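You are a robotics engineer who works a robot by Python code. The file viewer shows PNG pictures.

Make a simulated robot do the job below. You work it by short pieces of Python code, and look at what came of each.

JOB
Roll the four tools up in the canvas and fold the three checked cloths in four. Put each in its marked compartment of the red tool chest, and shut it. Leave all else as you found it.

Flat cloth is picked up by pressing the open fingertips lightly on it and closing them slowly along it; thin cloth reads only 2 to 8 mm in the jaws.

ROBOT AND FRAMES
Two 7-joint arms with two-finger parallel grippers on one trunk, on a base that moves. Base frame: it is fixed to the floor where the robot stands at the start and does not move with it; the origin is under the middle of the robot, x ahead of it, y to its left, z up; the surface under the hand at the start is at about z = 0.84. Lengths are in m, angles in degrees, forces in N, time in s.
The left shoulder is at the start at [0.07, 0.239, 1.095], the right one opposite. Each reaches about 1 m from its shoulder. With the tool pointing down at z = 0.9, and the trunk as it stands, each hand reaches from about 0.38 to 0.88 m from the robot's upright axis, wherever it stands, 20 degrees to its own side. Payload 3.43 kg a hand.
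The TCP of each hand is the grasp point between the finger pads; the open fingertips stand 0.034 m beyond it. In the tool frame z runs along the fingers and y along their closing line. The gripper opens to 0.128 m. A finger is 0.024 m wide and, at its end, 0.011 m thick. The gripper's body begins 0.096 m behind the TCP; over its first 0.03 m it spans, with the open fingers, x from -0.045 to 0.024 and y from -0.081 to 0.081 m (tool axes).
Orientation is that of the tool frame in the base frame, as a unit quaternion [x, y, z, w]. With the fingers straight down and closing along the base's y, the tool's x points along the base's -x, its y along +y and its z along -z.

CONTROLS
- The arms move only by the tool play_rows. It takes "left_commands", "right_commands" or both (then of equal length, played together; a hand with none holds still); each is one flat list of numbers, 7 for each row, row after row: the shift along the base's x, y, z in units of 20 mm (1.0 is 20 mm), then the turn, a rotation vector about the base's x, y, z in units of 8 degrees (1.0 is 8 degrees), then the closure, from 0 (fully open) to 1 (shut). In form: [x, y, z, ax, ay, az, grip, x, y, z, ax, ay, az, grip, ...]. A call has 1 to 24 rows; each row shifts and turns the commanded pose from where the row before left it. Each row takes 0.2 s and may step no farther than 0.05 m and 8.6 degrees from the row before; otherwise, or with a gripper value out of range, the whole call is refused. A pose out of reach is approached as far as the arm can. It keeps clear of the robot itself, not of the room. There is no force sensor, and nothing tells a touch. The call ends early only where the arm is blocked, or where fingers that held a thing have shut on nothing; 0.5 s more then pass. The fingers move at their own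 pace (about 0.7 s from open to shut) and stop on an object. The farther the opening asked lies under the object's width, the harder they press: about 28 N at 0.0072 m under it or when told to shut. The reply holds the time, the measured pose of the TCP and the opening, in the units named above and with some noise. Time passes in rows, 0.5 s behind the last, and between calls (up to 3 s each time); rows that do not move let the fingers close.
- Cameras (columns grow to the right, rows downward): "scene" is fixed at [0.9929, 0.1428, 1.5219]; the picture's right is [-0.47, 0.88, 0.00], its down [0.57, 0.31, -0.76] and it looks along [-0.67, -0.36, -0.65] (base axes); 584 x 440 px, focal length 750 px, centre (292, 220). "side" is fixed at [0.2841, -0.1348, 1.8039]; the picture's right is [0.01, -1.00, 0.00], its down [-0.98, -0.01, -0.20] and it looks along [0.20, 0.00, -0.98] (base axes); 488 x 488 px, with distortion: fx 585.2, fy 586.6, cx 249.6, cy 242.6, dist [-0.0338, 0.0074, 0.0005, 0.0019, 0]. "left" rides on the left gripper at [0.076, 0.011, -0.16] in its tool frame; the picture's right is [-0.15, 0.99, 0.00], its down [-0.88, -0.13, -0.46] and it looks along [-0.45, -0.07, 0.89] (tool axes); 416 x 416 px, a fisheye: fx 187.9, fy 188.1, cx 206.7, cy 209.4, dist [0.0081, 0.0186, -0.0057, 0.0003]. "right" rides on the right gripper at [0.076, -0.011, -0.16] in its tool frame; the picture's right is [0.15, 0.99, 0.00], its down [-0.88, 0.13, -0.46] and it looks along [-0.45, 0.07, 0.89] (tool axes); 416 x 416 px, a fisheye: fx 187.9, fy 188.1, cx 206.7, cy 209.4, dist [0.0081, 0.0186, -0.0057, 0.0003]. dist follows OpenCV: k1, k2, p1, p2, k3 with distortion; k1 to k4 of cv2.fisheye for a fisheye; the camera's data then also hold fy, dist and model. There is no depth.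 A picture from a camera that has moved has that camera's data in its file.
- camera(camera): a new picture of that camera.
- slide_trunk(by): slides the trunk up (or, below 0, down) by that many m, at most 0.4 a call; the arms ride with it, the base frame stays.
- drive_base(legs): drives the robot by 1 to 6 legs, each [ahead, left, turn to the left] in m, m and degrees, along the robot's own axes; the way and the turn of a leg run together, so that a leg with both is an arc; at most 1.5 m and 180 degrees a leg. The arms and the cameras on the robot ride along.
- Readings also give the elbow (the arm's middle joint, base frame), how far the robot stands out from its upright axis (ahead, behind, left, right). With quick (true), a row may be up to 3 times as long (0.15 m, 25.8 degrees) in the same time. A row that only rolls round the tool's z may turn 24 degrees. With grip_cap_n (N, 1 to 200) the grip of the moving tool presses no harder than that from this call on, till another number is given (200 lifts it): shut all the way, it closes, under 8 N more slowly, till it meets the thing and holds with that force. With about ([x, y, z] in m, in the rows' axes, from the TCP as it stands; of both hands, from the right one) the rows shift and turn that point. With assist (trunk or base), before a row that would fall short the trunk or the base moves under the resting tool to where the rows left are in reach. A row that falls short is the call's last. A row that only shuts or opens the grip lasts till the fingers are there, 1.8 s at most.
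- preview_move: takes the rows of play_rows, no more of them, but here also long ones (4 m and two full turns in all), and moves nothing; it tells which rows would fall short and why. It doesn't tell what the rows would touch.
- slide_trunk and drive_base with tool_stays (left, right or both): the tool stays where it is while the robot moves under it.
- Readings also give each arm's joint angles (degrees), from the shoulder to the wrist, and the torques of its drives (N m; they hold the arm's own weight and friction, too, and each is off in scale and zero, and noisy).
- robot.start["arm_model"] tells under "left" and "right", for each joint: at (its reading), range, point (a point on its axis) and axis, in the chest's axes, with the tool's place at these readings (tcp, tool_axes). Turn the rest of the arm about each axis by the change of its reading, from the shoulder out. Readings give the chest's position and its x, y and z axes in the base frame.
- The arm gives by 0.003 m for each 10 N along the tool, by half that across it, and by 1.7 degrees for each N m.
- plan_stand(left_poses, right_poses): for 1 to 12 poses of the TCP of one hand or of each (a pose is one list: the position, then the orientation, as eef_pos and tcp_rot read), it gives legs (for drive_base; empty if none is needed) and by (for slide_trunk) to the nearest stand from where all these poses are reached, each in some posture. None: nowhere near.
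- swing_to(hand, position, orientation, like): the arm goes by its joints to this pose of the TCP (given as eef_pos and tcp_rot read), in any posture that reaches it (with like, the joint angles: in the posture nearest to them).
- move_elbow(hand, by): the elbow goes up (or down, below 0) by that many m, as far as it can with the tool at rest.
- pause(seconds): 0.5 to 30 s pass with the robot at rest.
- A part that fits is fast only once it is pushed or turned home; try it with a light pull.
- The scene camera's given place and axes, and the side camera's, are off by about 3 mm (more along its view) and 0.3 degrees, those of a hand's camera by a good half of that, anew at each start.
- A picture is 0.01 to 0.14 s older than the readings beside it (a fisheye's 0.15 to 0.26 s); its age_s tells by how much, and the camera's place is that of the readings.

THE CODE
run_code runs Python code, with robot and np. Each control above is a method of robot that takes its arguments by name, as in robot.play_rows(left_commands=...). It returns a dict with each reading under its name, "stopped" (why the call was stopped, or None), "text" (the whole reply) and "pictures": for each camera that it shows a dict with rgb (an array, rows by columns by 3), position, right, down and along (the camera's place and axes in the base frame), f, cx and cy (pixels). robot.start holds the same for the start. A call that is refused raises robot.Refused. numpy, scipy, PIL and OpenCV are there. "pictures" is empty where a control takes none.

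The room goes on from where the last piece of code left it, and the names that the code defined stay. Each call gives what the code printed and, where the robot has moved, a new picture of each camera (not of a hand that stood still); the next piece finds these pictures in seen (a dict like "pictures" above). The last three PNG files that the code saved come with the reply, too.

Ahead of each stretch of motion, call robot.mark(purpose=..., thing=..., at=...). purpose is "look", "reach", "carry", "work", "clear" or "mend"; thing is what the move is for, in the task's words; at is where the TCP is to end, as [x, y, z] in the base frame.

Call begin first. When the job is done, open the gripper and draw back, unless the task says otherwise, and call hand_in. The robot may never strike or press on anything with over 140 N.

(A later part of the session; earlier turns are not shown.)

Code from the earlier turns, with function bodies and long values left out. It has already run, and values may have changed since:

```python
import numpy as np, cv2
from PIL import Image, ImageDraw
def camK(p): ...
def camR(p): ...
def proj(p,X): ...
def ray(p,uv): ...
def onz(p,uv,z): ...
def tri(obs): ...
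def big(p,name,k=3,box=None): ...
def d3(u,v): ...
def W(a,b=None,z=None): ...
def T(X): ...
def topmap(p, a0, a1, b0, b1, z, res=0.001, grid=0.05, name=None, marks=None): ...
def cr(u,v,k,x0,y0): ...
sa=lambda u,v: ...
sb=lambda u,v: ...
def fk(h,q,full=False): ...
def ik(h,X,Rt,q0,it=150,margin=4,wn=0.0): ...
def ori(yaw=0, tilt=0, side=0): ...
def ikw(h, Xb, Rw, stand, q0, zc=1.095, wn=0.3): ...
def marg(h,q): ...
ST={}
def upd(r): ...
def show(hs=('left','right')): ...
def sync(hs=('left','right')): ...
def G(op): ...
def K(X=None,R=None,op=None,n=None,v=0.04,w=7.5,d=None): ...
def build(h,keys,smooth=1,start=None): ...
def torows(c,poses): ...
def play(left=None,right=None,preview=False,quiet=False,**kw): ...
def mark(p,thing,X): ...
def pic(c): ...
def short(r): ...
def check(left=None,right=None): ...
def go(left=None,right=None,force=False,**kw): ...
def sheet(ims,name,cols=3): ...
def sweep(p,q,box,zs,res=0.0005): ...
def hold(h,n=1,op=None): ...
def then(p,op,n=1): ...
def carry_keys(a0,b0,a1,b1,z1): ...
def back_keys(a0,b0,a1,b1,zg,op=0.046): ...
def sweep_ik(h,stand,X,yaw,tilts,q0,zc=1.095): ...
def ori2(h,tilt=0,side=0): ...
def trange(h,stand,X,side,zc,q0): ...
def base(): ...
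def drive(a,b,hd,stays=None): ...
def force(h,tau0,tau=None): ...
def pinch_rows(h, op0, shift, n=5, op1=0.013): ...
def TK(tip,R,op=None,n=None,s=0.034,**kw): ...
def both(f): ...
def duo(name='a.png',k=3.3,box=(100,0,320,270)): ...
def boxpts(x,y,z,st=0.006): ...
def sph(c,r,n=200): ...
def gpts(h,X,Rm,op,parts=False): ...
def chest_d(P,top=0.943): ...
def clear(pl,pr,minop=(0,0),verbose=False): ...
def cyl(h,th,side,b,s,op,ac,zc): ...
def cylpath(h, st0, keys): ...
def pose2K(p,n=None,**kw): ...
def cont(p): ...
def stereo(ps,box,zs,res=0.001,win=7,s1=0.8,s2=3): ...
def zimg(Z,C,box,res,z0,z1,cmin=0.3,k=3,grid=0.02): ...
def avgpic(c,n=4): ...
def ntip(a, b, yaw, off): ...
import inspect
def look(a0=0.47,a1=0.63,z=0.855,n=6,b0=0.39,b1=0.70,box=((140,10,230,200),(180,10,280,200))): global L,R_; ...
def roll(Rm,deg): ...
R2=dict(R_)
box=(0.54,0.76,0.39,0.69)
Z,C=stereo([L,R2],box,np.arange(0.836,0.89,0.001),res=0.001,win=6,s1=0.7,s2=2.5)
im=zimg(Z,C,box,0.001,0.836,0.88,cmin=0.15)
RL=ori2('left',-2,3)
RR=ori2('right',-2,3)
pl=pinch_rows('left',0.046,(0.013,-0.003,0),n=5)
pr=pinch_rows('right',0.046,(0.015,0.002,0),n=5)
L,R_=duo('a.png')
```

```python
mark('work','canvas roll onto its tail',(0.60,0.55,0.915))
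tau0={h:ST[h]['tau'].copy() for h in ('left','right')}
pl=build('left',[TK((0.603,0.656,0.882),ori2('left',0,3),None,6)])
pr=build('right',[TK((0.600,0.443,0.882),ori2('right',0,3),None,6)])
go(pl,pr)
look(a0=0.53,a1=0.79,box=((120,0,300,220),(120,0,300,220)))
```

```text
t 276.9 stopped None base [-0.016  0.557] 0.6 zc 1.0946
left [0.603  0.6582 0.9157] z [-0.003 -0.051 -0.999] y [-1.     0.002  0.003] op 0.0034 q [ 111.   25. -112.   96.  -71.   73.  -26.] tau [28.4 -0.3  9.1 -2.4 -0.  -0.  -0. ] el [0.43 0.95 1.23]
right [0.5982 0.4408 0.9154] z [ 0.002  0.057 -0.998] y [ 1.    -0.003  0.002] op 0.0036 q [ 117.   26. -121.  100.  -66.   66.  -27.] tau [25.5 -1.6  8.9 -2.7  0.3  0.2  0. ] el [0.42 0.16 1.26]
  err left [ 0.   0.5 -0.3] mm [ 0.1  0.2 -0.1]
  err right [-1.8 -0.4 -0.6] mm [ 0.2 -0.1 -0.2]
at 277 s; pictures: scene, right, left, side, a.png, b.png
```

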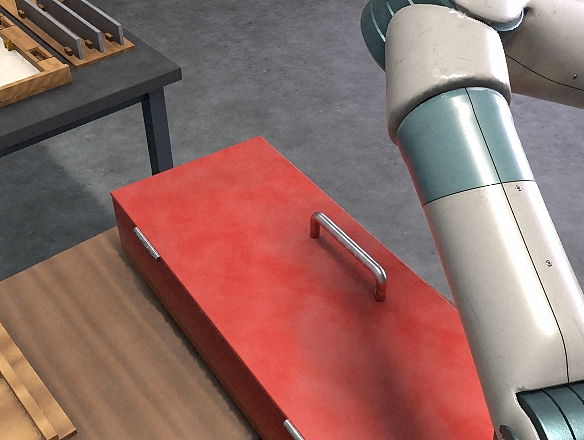

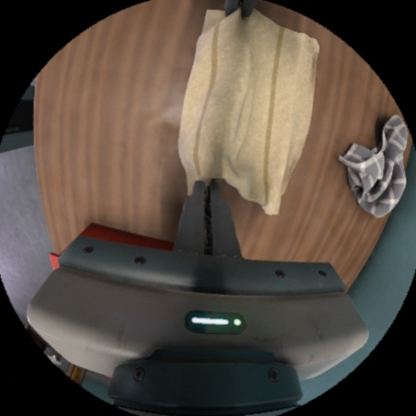

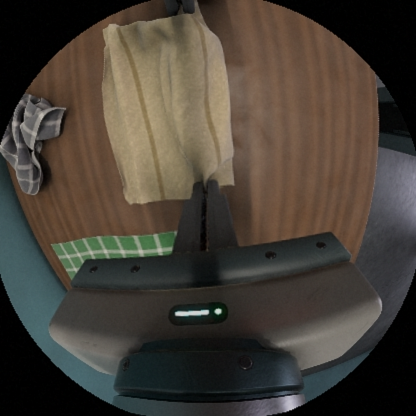

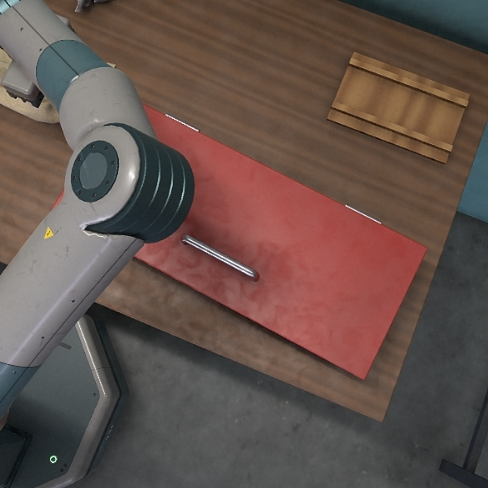

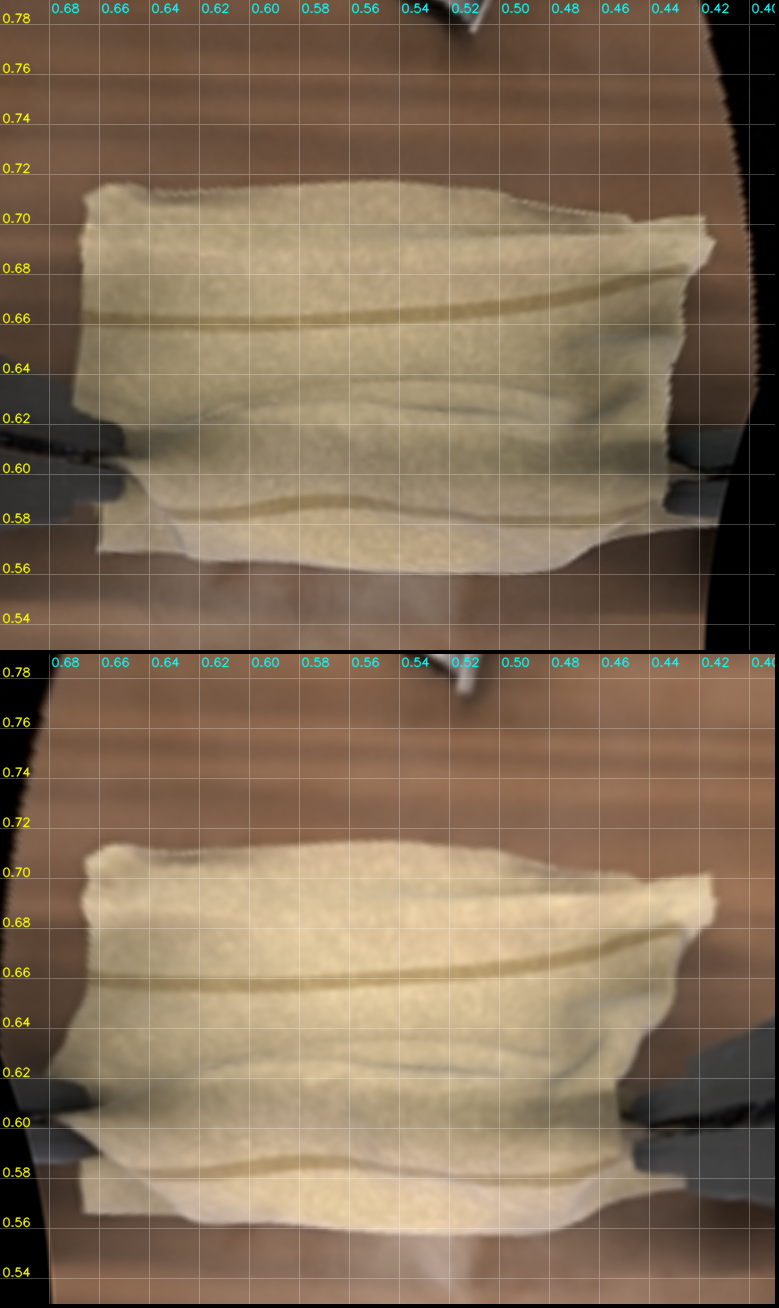

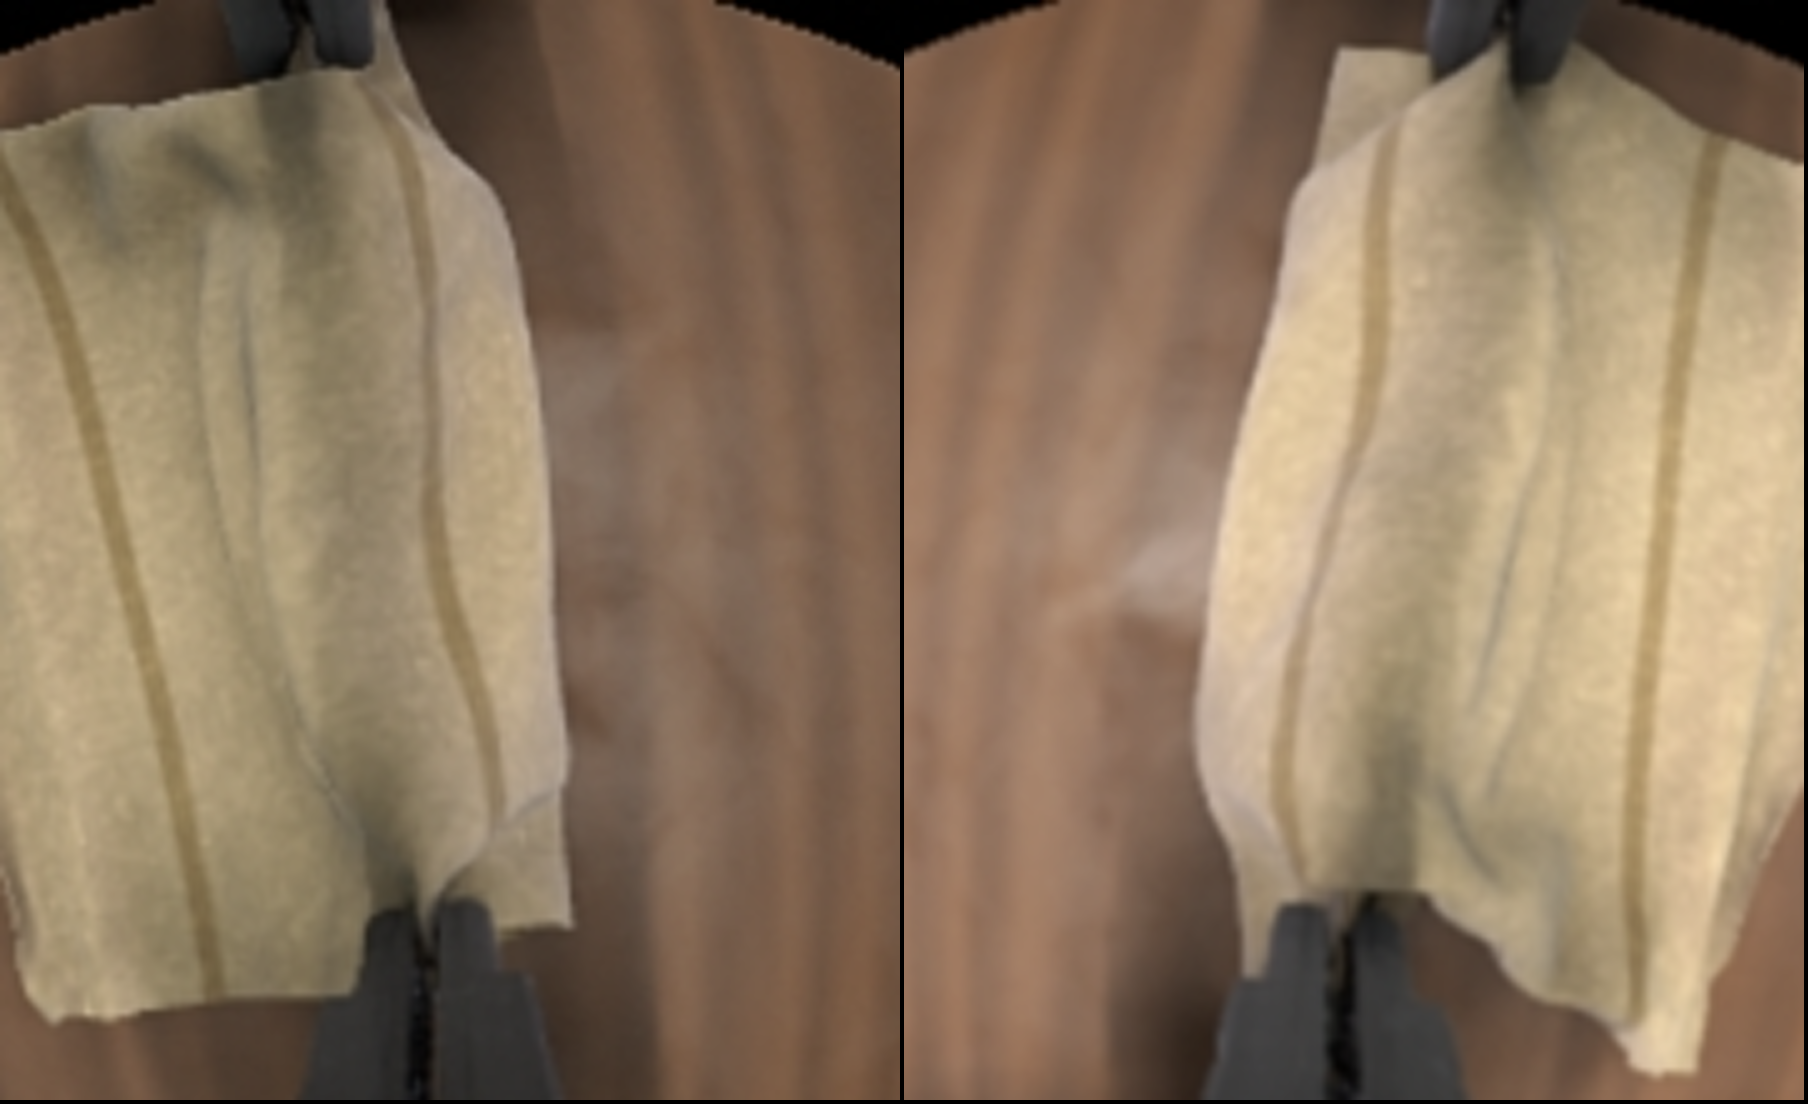

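```python
mark('work','canvas roll onto its tail',(0.48,0.55,1.0))
pl=build('left',[TK((0.585,0.656,0.905),ori2('left',0,3),None,3)])
pr=build('right',[TK((0.585,0.443,0.905),ori2('right',0,3),None,3)])
go(pl,pr)
look(a0=0.51,a1=0.72,z=0.87,box=((120,0,300,220),(120,0,300,220)))
```

```text
t 278.5 stopped None base [-0.016  0.557] 0.6 zc 1.0946
left [0.5853 0.6584 0.9386] z [-0.005 -0.05  -0.999] y [-1.     0.002  0.005] op 0.0034 q [ 114.   26. -112.  100.  -69.   74.  -24.] tau [28.2  0.4  9.3 -2.9  0.  -0.  -0.1] el [0.42 0.96 1.25]
right [0.5838 0.4408 0.9379] z [ 0.     0.058 -0.998] y [ 1.    -0.002  0.   ] op 0.0029 q [ 119.   28. -120.  102.  -65.   68.  -26.] tau [25.5 -2.5  8.9 -2.8  0.2  0.2  0. ] el [0.41 0.15 1.27]
  err left [ 0.3  0.6 -0.4] mm [ 0.1  0.3 -0.1]
  err right [-1.2 -0.4 -1.1] mm [ 0.3 -0.  -0.1]
at 280 s; pictures: scene, right, left, side, a.png, b.png
```

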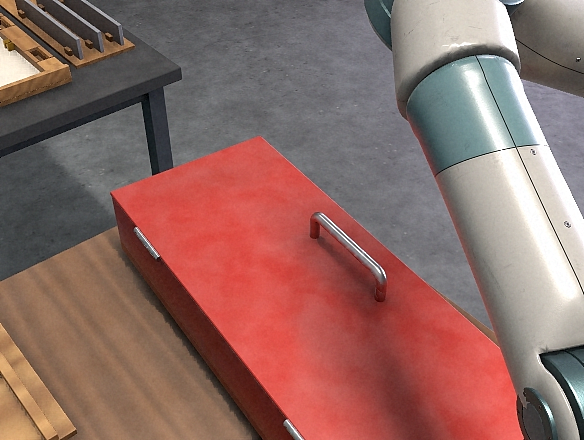

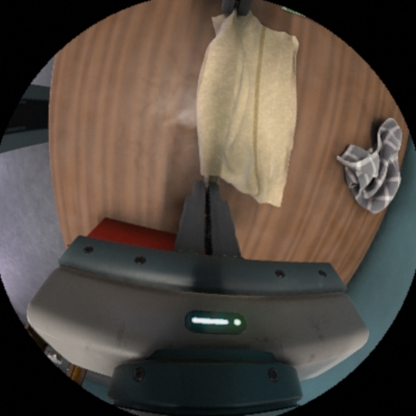

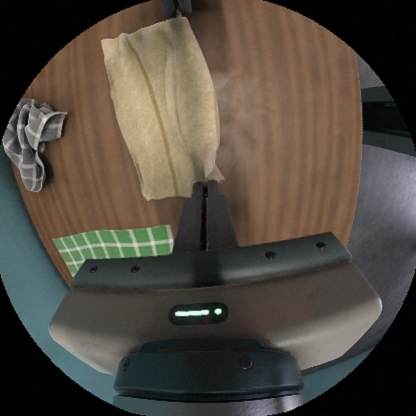

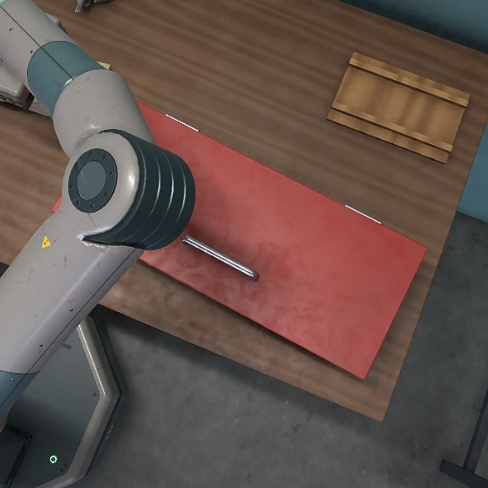

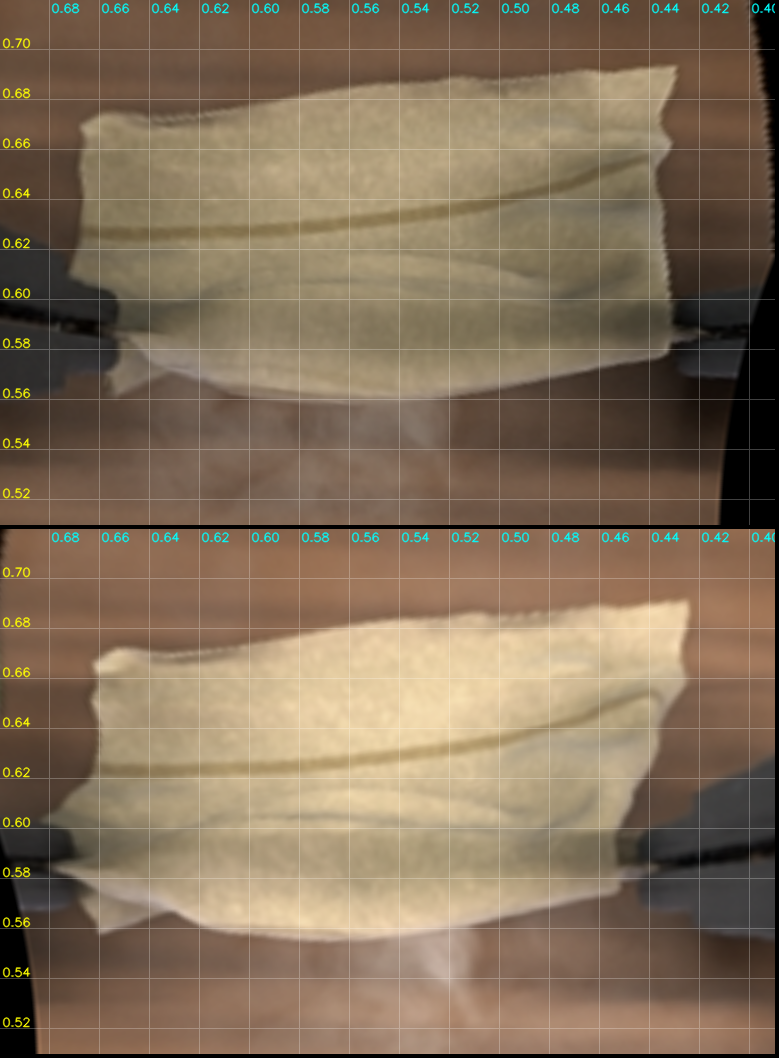

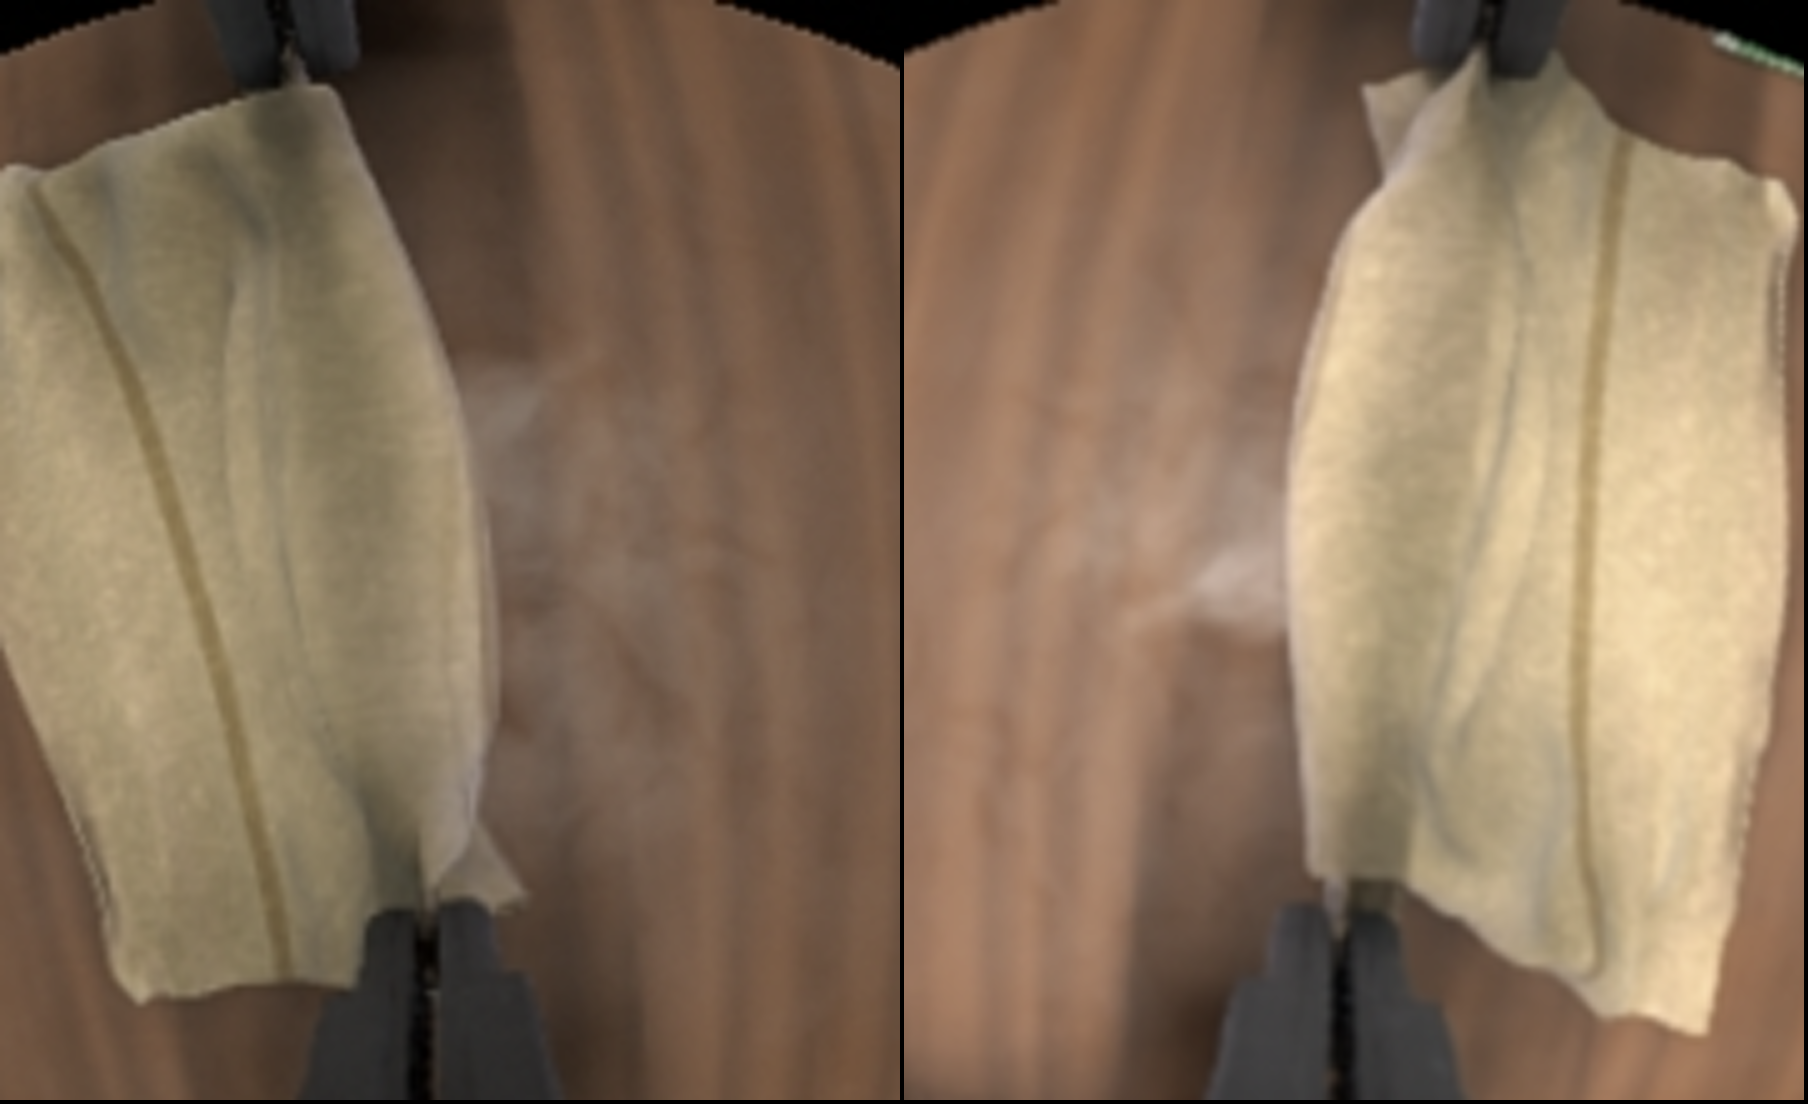

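```python
L,R_=avgpic('left',14),avgpic('right',14)
R2=dict(R_); R2['position']=np.array(R_['position'])+W(0.003,0,0)
X,e=tri([(L,(225,179)),(R2,(212,17.4))]) if False else (None,None)
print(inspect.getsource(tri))
box=(0.54,0.72,0.41,0.69)
Z,C=stereo([L,R2],box,np.arange(0.836,0.925,0.001),res=0.001,win=6,s1=0.7,s2=2.5)
Image.fromarray(zimg(Z,C,box,0.001,0.836,0.92,cmin=0.15)).save('a.png')
for b in (0.64,0.62,0.58,0.54,0.5,0.48,0.46):
    j=int((0.69-b)/0.001); print(b,[ (int(round((Z[int((0.72-a)/0.001),j]-0.84)*1000)) if C[int((0.72-a)/0.001),j]>0.15 else None) for a in np.arange(0.56,0.70,0.01)])
def enh(im):
    x=im.astype(np.float32); return np.clip((x-30)*1.5,0,255).astype(np.uint8)
sheet([cv2.resize(enh(L['rgb'][0:45,150:215]),None,fx=11,fy=11,interpolation=cv2.INTER_CUBIC),cv2.resize(enh(R_['rgb'][160:205,175:240]),None,fx=11,fy=11,interpolation=cv2.INTER_CUBIC)],'b.png',2)
```

```text
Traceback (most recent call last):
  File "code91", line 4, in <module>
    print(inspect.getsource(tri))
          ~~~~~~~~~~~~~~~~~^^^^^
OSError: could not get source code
at 280 s; pictures: none, as the robot has not moved
```

```python
s=open('lib.py').read(); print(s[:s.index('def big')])
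box=(0.54,0.72,0.41,0.69)
Z,C=stereo([L,R2],box,np.arange(0.836,0.925,0.001),res=0.001,win=6,s1=0.7,s2=2.5)
Image.fromarray(zimg(Z,C,box,0.001,0.836,0.92,cmin=0.15)).save('a.png')
for b in (0.64,0.62,0.58,0.54,0.5,0.48,0.46):
    j=int((0.69-b)/0.001); print(b,[ (int(round((Z[int((0.72-a)/0.001),j]-0.84)*1000)) if C[int((0.72-a)/0.001),j]>0.15 else None) for a in np.arange(0.56,0.70,0.01)])
def enh(im):
    x=im.astype(np.float32); return np.clip((x-30)*1.5,0,255).astype(np.uint8)
sheet([cv2.resize(enh(L['rgb'][0:45,150:215]),None,fx=11,fy=11,interpolation=cv2.INTER_CUBIC),cv2.resize(enh(R_['rgb'][160:205,175:240]),None,fx=11,fy=11,interpolation=cv2.INTER_CUBIC)],'b.png',2)
```

```text
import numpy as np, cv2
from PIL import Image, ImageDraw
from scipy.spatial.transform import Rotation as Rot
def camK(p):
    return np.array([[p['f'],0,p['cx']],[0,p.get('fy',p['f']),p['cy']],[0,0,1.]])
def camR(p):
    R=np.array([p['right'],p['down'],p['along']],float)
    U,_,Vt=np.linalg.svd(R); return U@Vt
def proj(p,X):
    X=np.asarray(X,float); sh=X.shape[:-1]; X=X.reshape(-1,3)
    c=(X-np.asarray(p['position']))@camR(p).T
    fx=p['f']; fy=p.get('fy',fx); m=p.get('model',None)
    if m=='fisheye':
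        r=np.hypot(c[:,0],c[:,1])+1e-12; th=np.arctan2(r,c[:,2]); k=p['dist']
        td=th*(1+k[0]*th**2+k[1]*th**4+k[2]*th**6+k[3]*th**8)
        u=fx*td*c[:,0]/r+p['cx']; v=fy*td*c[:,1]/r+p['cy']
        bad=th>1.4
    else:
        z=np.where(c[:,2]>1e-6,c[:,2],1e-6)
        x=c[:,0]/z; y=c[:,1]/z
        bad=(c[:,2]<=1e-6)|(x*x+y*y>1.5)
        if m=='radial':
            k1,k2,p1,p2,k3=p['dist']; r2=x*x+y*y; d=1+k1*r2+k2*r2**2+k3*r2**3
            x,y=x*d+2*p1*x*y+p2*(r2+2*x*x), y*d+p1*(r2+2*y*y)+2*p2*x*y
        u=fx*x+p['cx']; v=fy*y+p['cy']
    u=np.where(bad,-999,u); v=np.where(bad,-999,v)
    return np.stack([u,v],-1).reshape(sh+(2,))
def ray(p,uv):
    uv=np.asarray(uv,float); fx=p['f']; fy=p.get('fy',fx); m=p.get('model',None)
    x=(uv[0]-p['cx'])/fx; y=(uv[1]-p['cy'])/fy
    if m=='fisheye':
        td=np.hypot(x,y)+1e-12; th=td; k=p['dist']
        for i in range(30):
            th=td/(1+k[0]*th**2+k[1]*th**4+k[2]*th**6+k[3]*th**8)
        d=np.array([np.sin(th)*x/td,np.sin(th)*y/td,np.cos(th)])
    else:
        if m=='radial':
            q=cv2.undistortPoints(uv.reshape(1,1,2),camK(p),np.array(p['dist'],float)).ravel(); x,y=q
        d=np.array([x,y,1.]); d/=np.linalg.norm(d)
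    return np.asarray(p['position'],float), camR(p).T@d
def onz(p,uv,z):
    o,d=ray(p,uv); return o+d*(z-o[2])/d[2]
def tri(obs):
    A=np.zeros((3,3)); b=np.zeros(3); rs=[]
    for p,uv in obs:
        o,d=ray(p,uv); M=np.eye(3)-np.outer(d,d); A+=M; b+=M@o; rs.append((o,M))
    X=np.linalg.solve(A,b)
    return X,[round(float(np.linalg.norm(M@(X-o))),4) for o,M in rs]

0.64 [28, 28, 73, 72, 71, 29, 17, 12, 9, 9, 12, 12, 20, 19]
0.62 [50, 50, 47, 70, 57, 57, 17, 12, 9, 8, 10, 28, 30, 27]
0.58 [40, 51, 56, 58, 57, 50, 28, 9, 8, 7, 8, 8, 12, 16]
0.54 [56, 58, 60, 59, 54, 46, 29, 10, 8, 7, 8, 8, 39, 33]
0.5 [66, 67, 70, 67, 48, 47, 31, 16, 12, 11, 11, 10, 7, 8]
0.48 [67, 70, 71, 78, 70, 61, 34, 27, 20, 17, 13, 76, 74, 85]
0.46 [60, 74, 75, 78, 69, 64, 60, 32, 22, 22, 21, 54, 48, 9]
at 280 s; pictures: a.png, b.png
```

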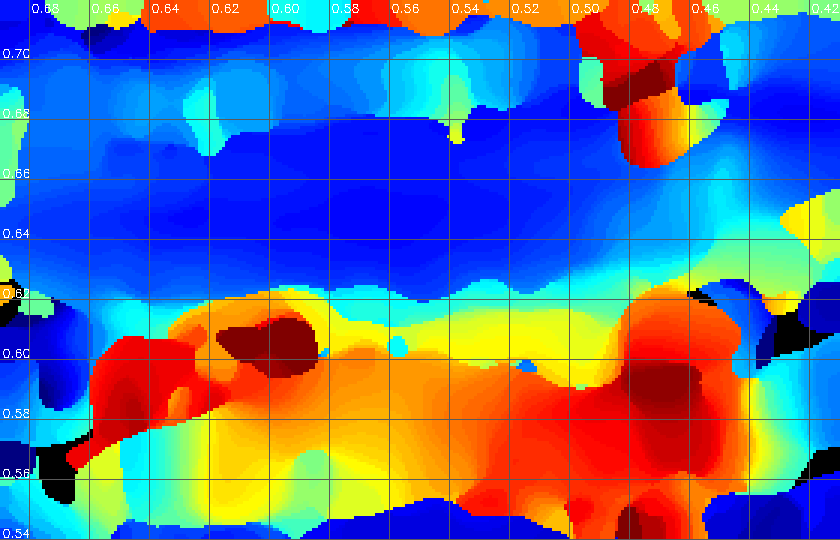

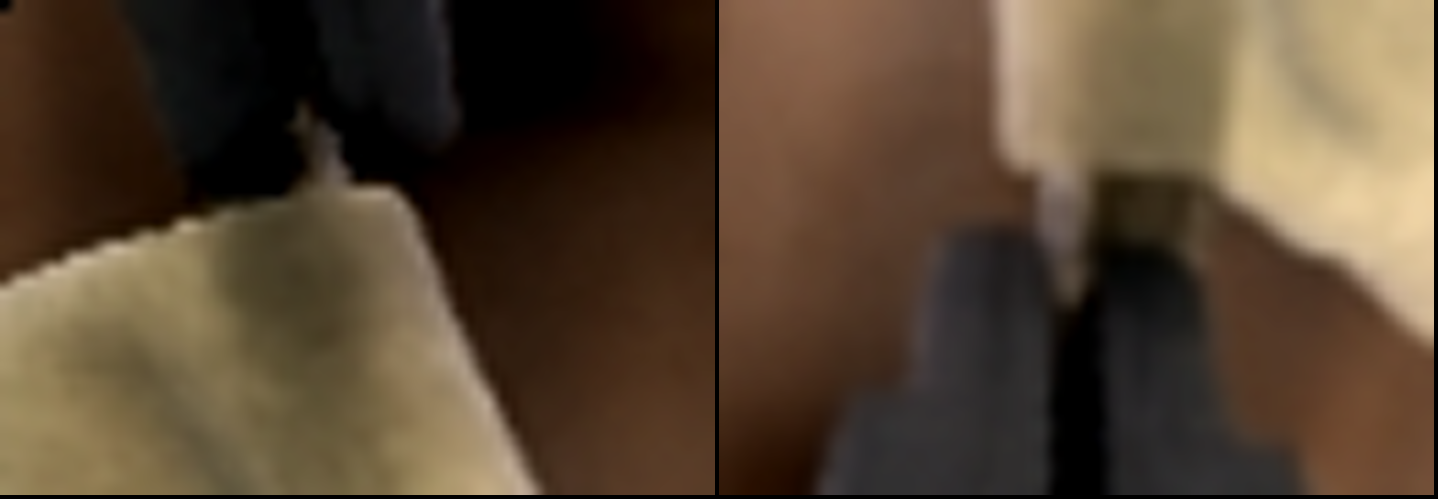

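```python
X,e=tri([(L,(225,179)),(R2,(212,17.4))]); print(T(X),e)
mark('work','canvas roll onto its tail',(0.46,0.55,0.955))
pl=build('left',[TK((0.52,0.656,0.918),ori2('left',0,3),None,6)])
pr=build('right',[TK((0.52,0.443,0.918),ori2('right',0,3),None,6)])
go(pl,pr)
look(a0=0.45,a1=0.66,z=0.87,box=((120,0,300,220),(120,0,300,220)))
```

```text
[0.5624 0.651  0.8824] [0.0004, 0.0004]
t 282.1 stopped None base [-0.016  0.557] 0.6 zc 1.0947
left [0.5204 0.6583 0.9521] z [-0.005 -0.05  -0.999] y [-1.     0.002  0.005] op 0.0034 q [ 118.   29. -112.  112.  -69.   72.  -15.] tau [27.  -1.   8.9 -3.   0.1 -0.1  0. ] el [0.4  0.98 1.27]
right [0.5188 0.4414 0.9512] z [ 0.     0.058 -0.998] y [ 1.    -0.002  0.   ] op 0.0029 q [ 124.   30. -120.  114.  -66.   66.  -18.] tau [22.3 -3.3  8.5 -3.5  0.2  0.2 -0. ] el [0.39 0.13 1.3 ]
  err left [0.4 0.5 0.1] mm [ 0.1  0.3 -0.1]
  err right [-1.2  0.2 -0.8] mm [ 0.3 -0.  -0.1]
at 282 s; pictures: scene, right, left, side, a.png, b.png
```

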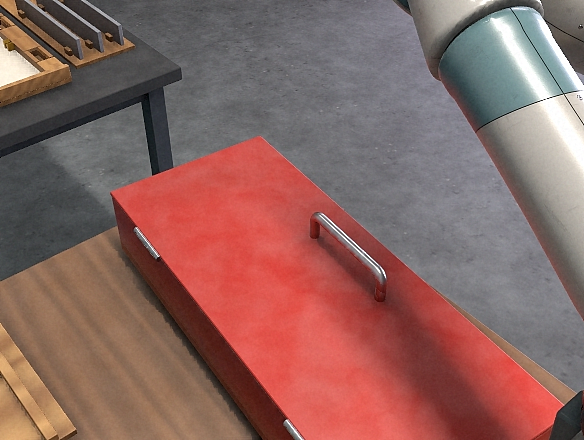

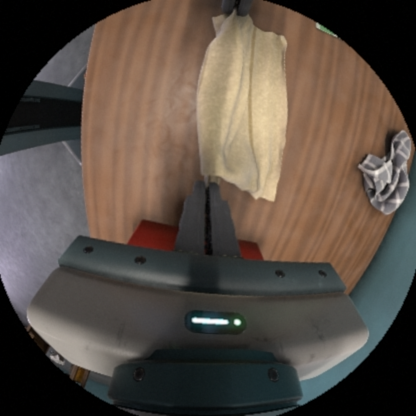

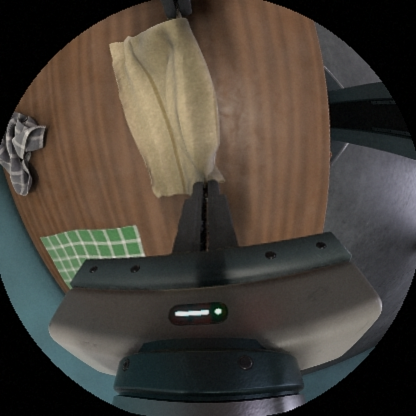

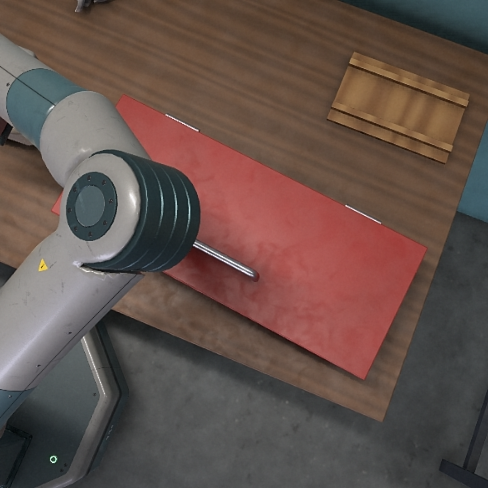

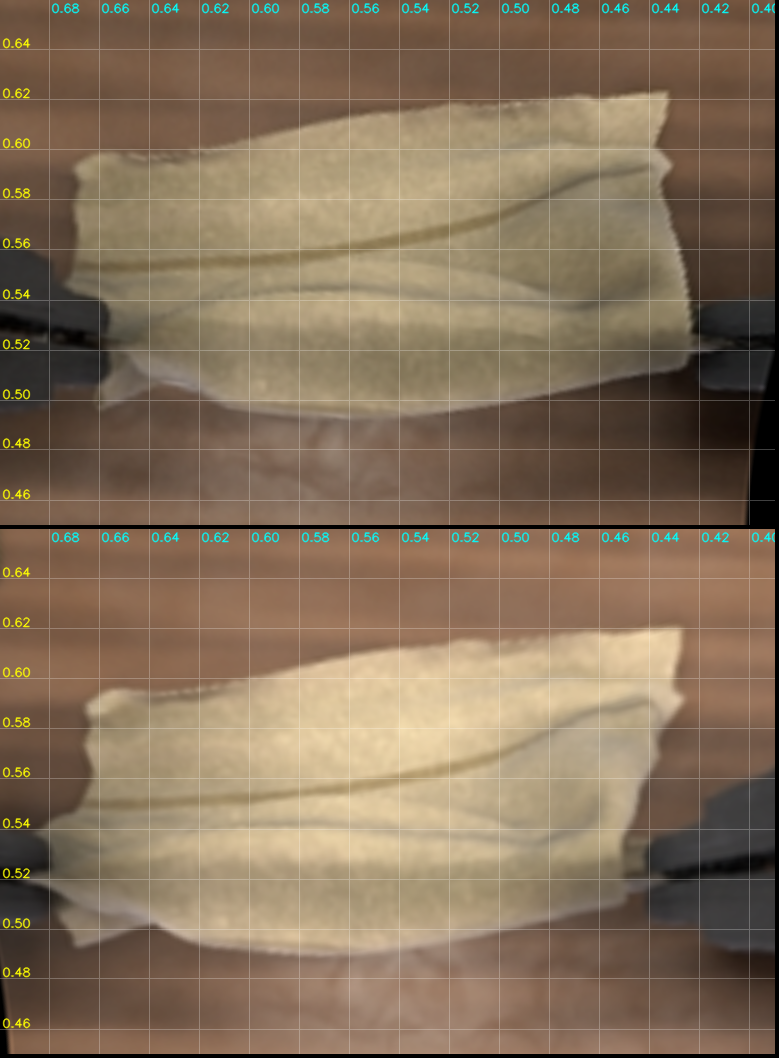

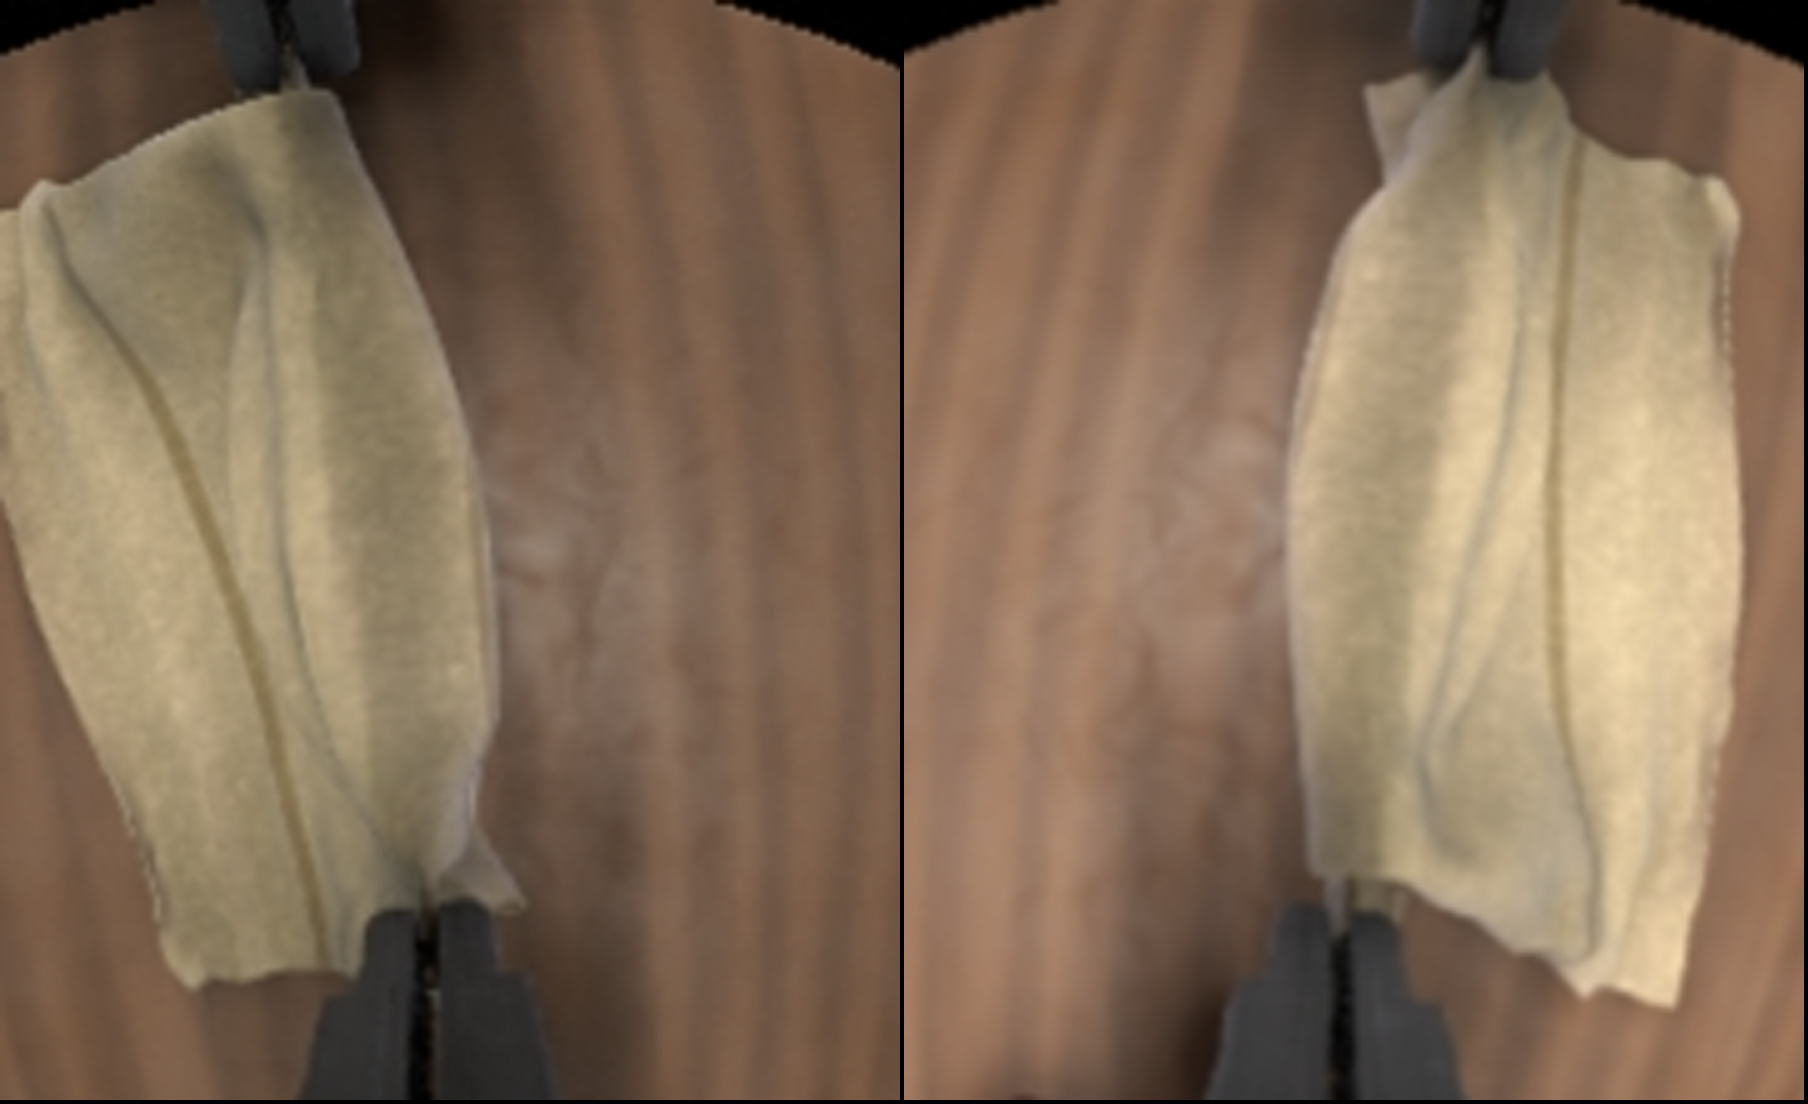

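```python
pl=build('left',[TK((0.46,0.656,0.955),ori2('left',0,3),None,4),TK((0.455,0.656,0.992),ori2('left',0,3),None,4)])
pr=build('right',[TK((0.46,0.443,0.955),ori2('right',0,3),None,4),TK((0.455,0.443,0.992),ori2('right',0,3),None,4)])
go(pl,pr)
look(a0=0.38,a1=0.59,z=0.85,box=((120,0,300,220),(120,0,300,220)))
```

```text
t 284.4 stopped None base [-0.016  0.557] 0.6 zc 1.0943
left [0.4544 0.6579 1.0265] z [-0.004 -0.053 -0.999] y [-1.     0.002  0.004] op 0.0034 q [ 126.   31. -107.  119.  -61.   76.  -10.] tau [23.5 -1.7  8.9 -4.3  0.1 -0.  -0. ] el [0.37 0.99 1.32]
right [0.4541 0.4409 1.025 ] z [ 0.     0.058 -0.998] y [ 1.    -0.002  0.   ] op 0.0029 q [ 134.   32. -116.  122.  -58.   70.  -14.] tau [19.9 -3.2  7.8 -3.8  0.3  0.3  0.1] el [0.34 0.12 1.34]
  err left [-0.6  0.2  0.5] mm [-0.   0.2 -0.1]
  err right [-0.9 -0.3 -1. ] mm [ 0.3 -0.  -0.1]
at 285 s; pictures: scene, right, left, side, a.png, b.png
```

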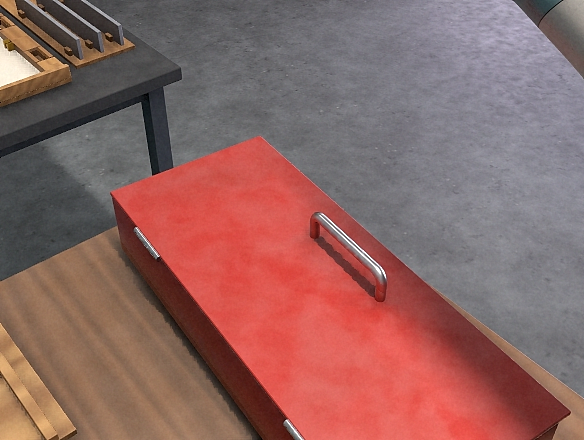

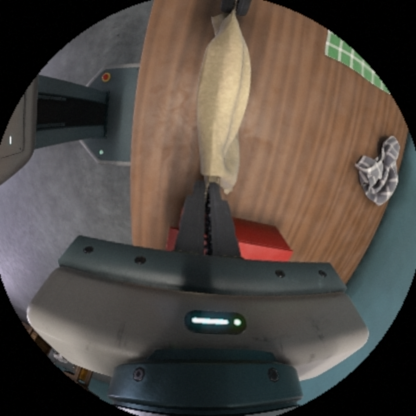

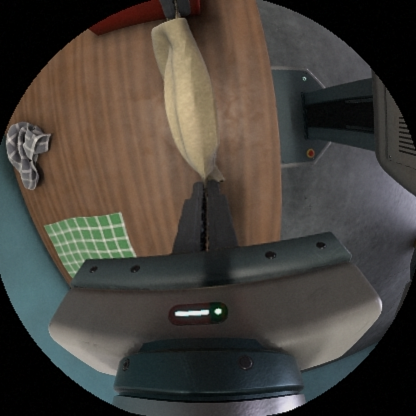

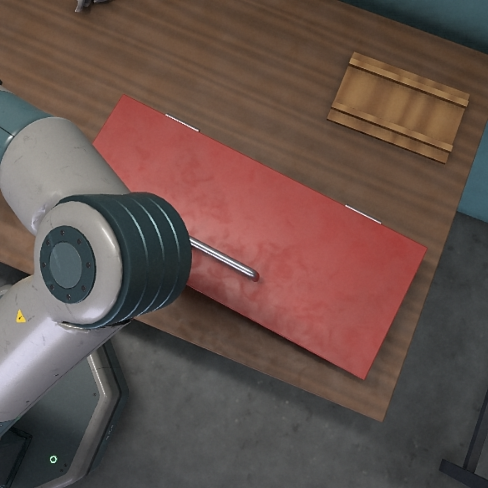

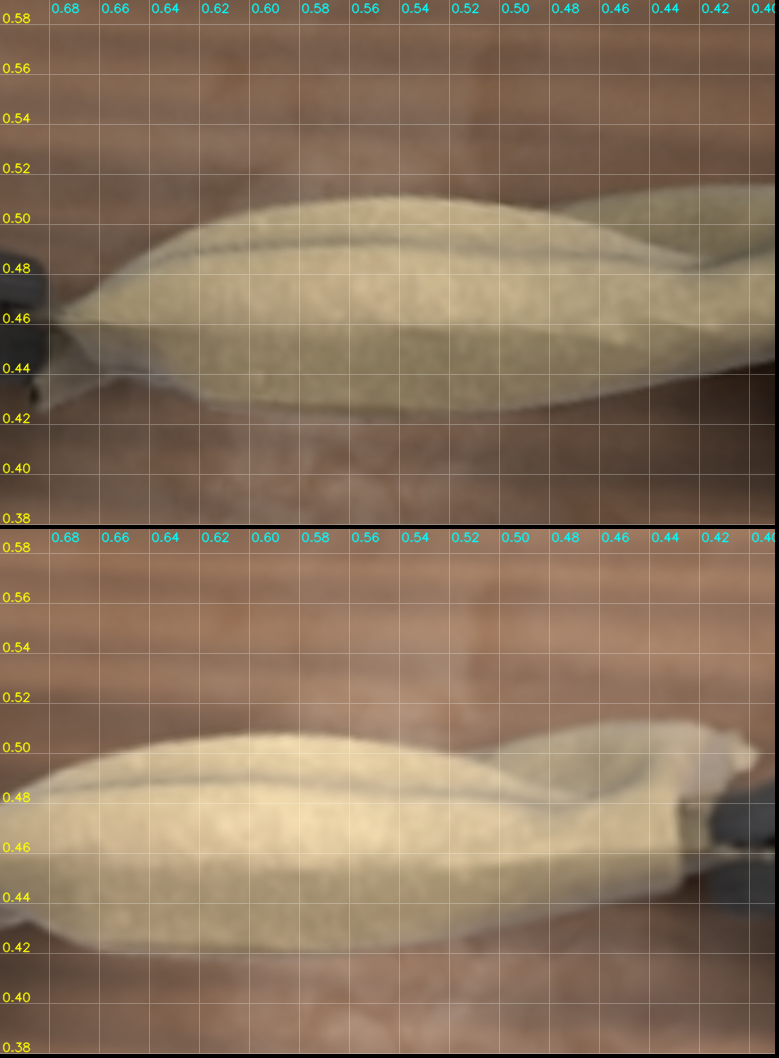

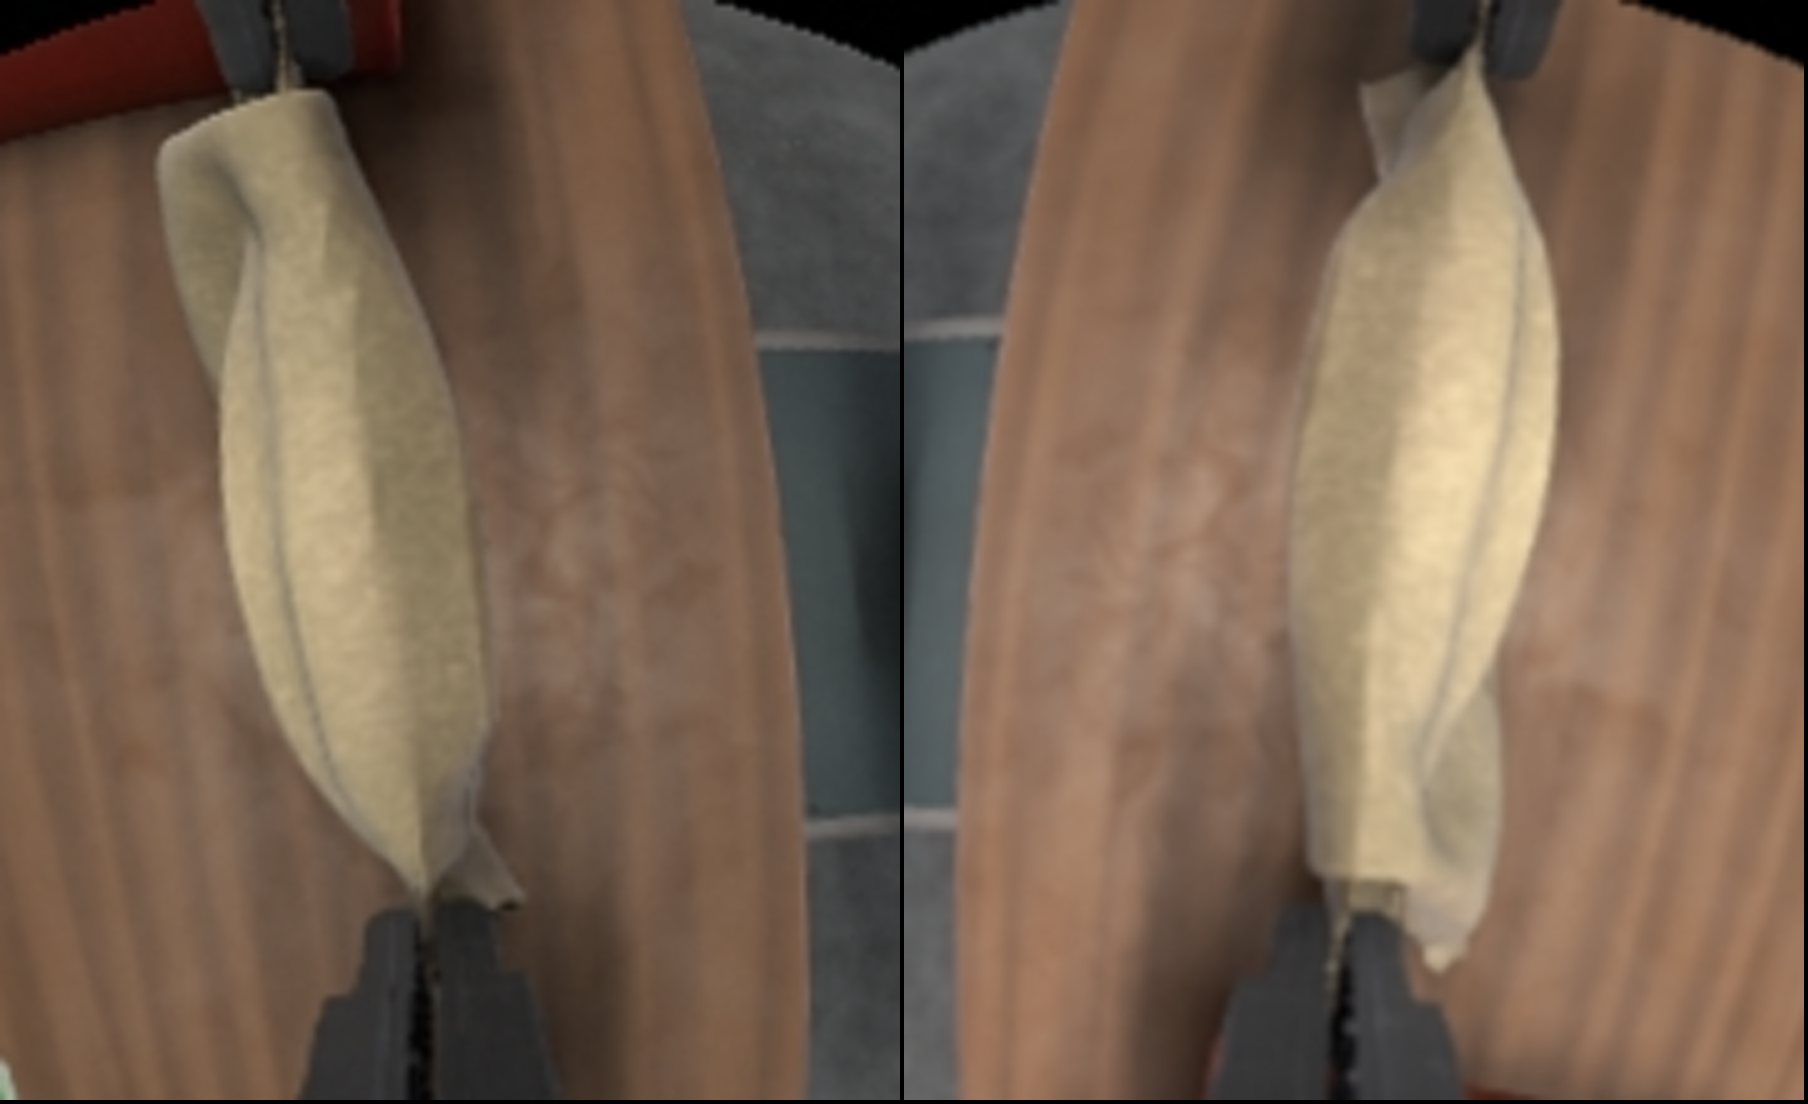

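```python
mark('work','canvas roll onto its tail',(0.58,0.55,0.92))
pl=build('left',[TK((0.505,0.656,0.955),ori2('left',0,3),None,4),TK((0.575,0.656,0.902),ori2('left',0,3),None,6)])
pr=build('right',[TK((0.505,0.443,0.955),ori2('right',0,3),None,4),TK((0.575,0.443,0.902),ori2('right',0,3),None,6)])
go(pl,pr)
look(a0=0.44,a1=0.65,z=0.845,box=((120,0,300,220),(120,0,300,220)))
```

```text
t 287.7 stopped None base [-0.016  0.557] 0.6 zc 1.0942
left [0.5745 0.658  0.9364] z [-0.008 -0.05  -0.999] y [-1.     0.002  0.007] op 0.0034 q [ 114.   26. -112.  102.  -69.   73.  -22.] tau [28.   1.2  9.  -2.5 -0.  -0.3 -0.2] el [0.42 0.96 1.25]
right [0.5742 0.4408 0.9354] z [-0.002  0.057 -0.998] y [ 1.    -0.002 -0.003] op 0.0029 q [ 120.   28. -120.  104.  -66.   67.  -25.] tau [24.  -3.   8.7 -3.3  0.1  0.  -0. ] el [0.41 0.15 1.28]
  err left [-0.5  0.3  0.4] mm [ 0.1  0.4 -0.1]
  err right [-0.8 -0.4 -0.6] mm [ 0.3  0.1 -0.1]
at 288 s; pictures: scene, right, left, side, a.png, b.png
```

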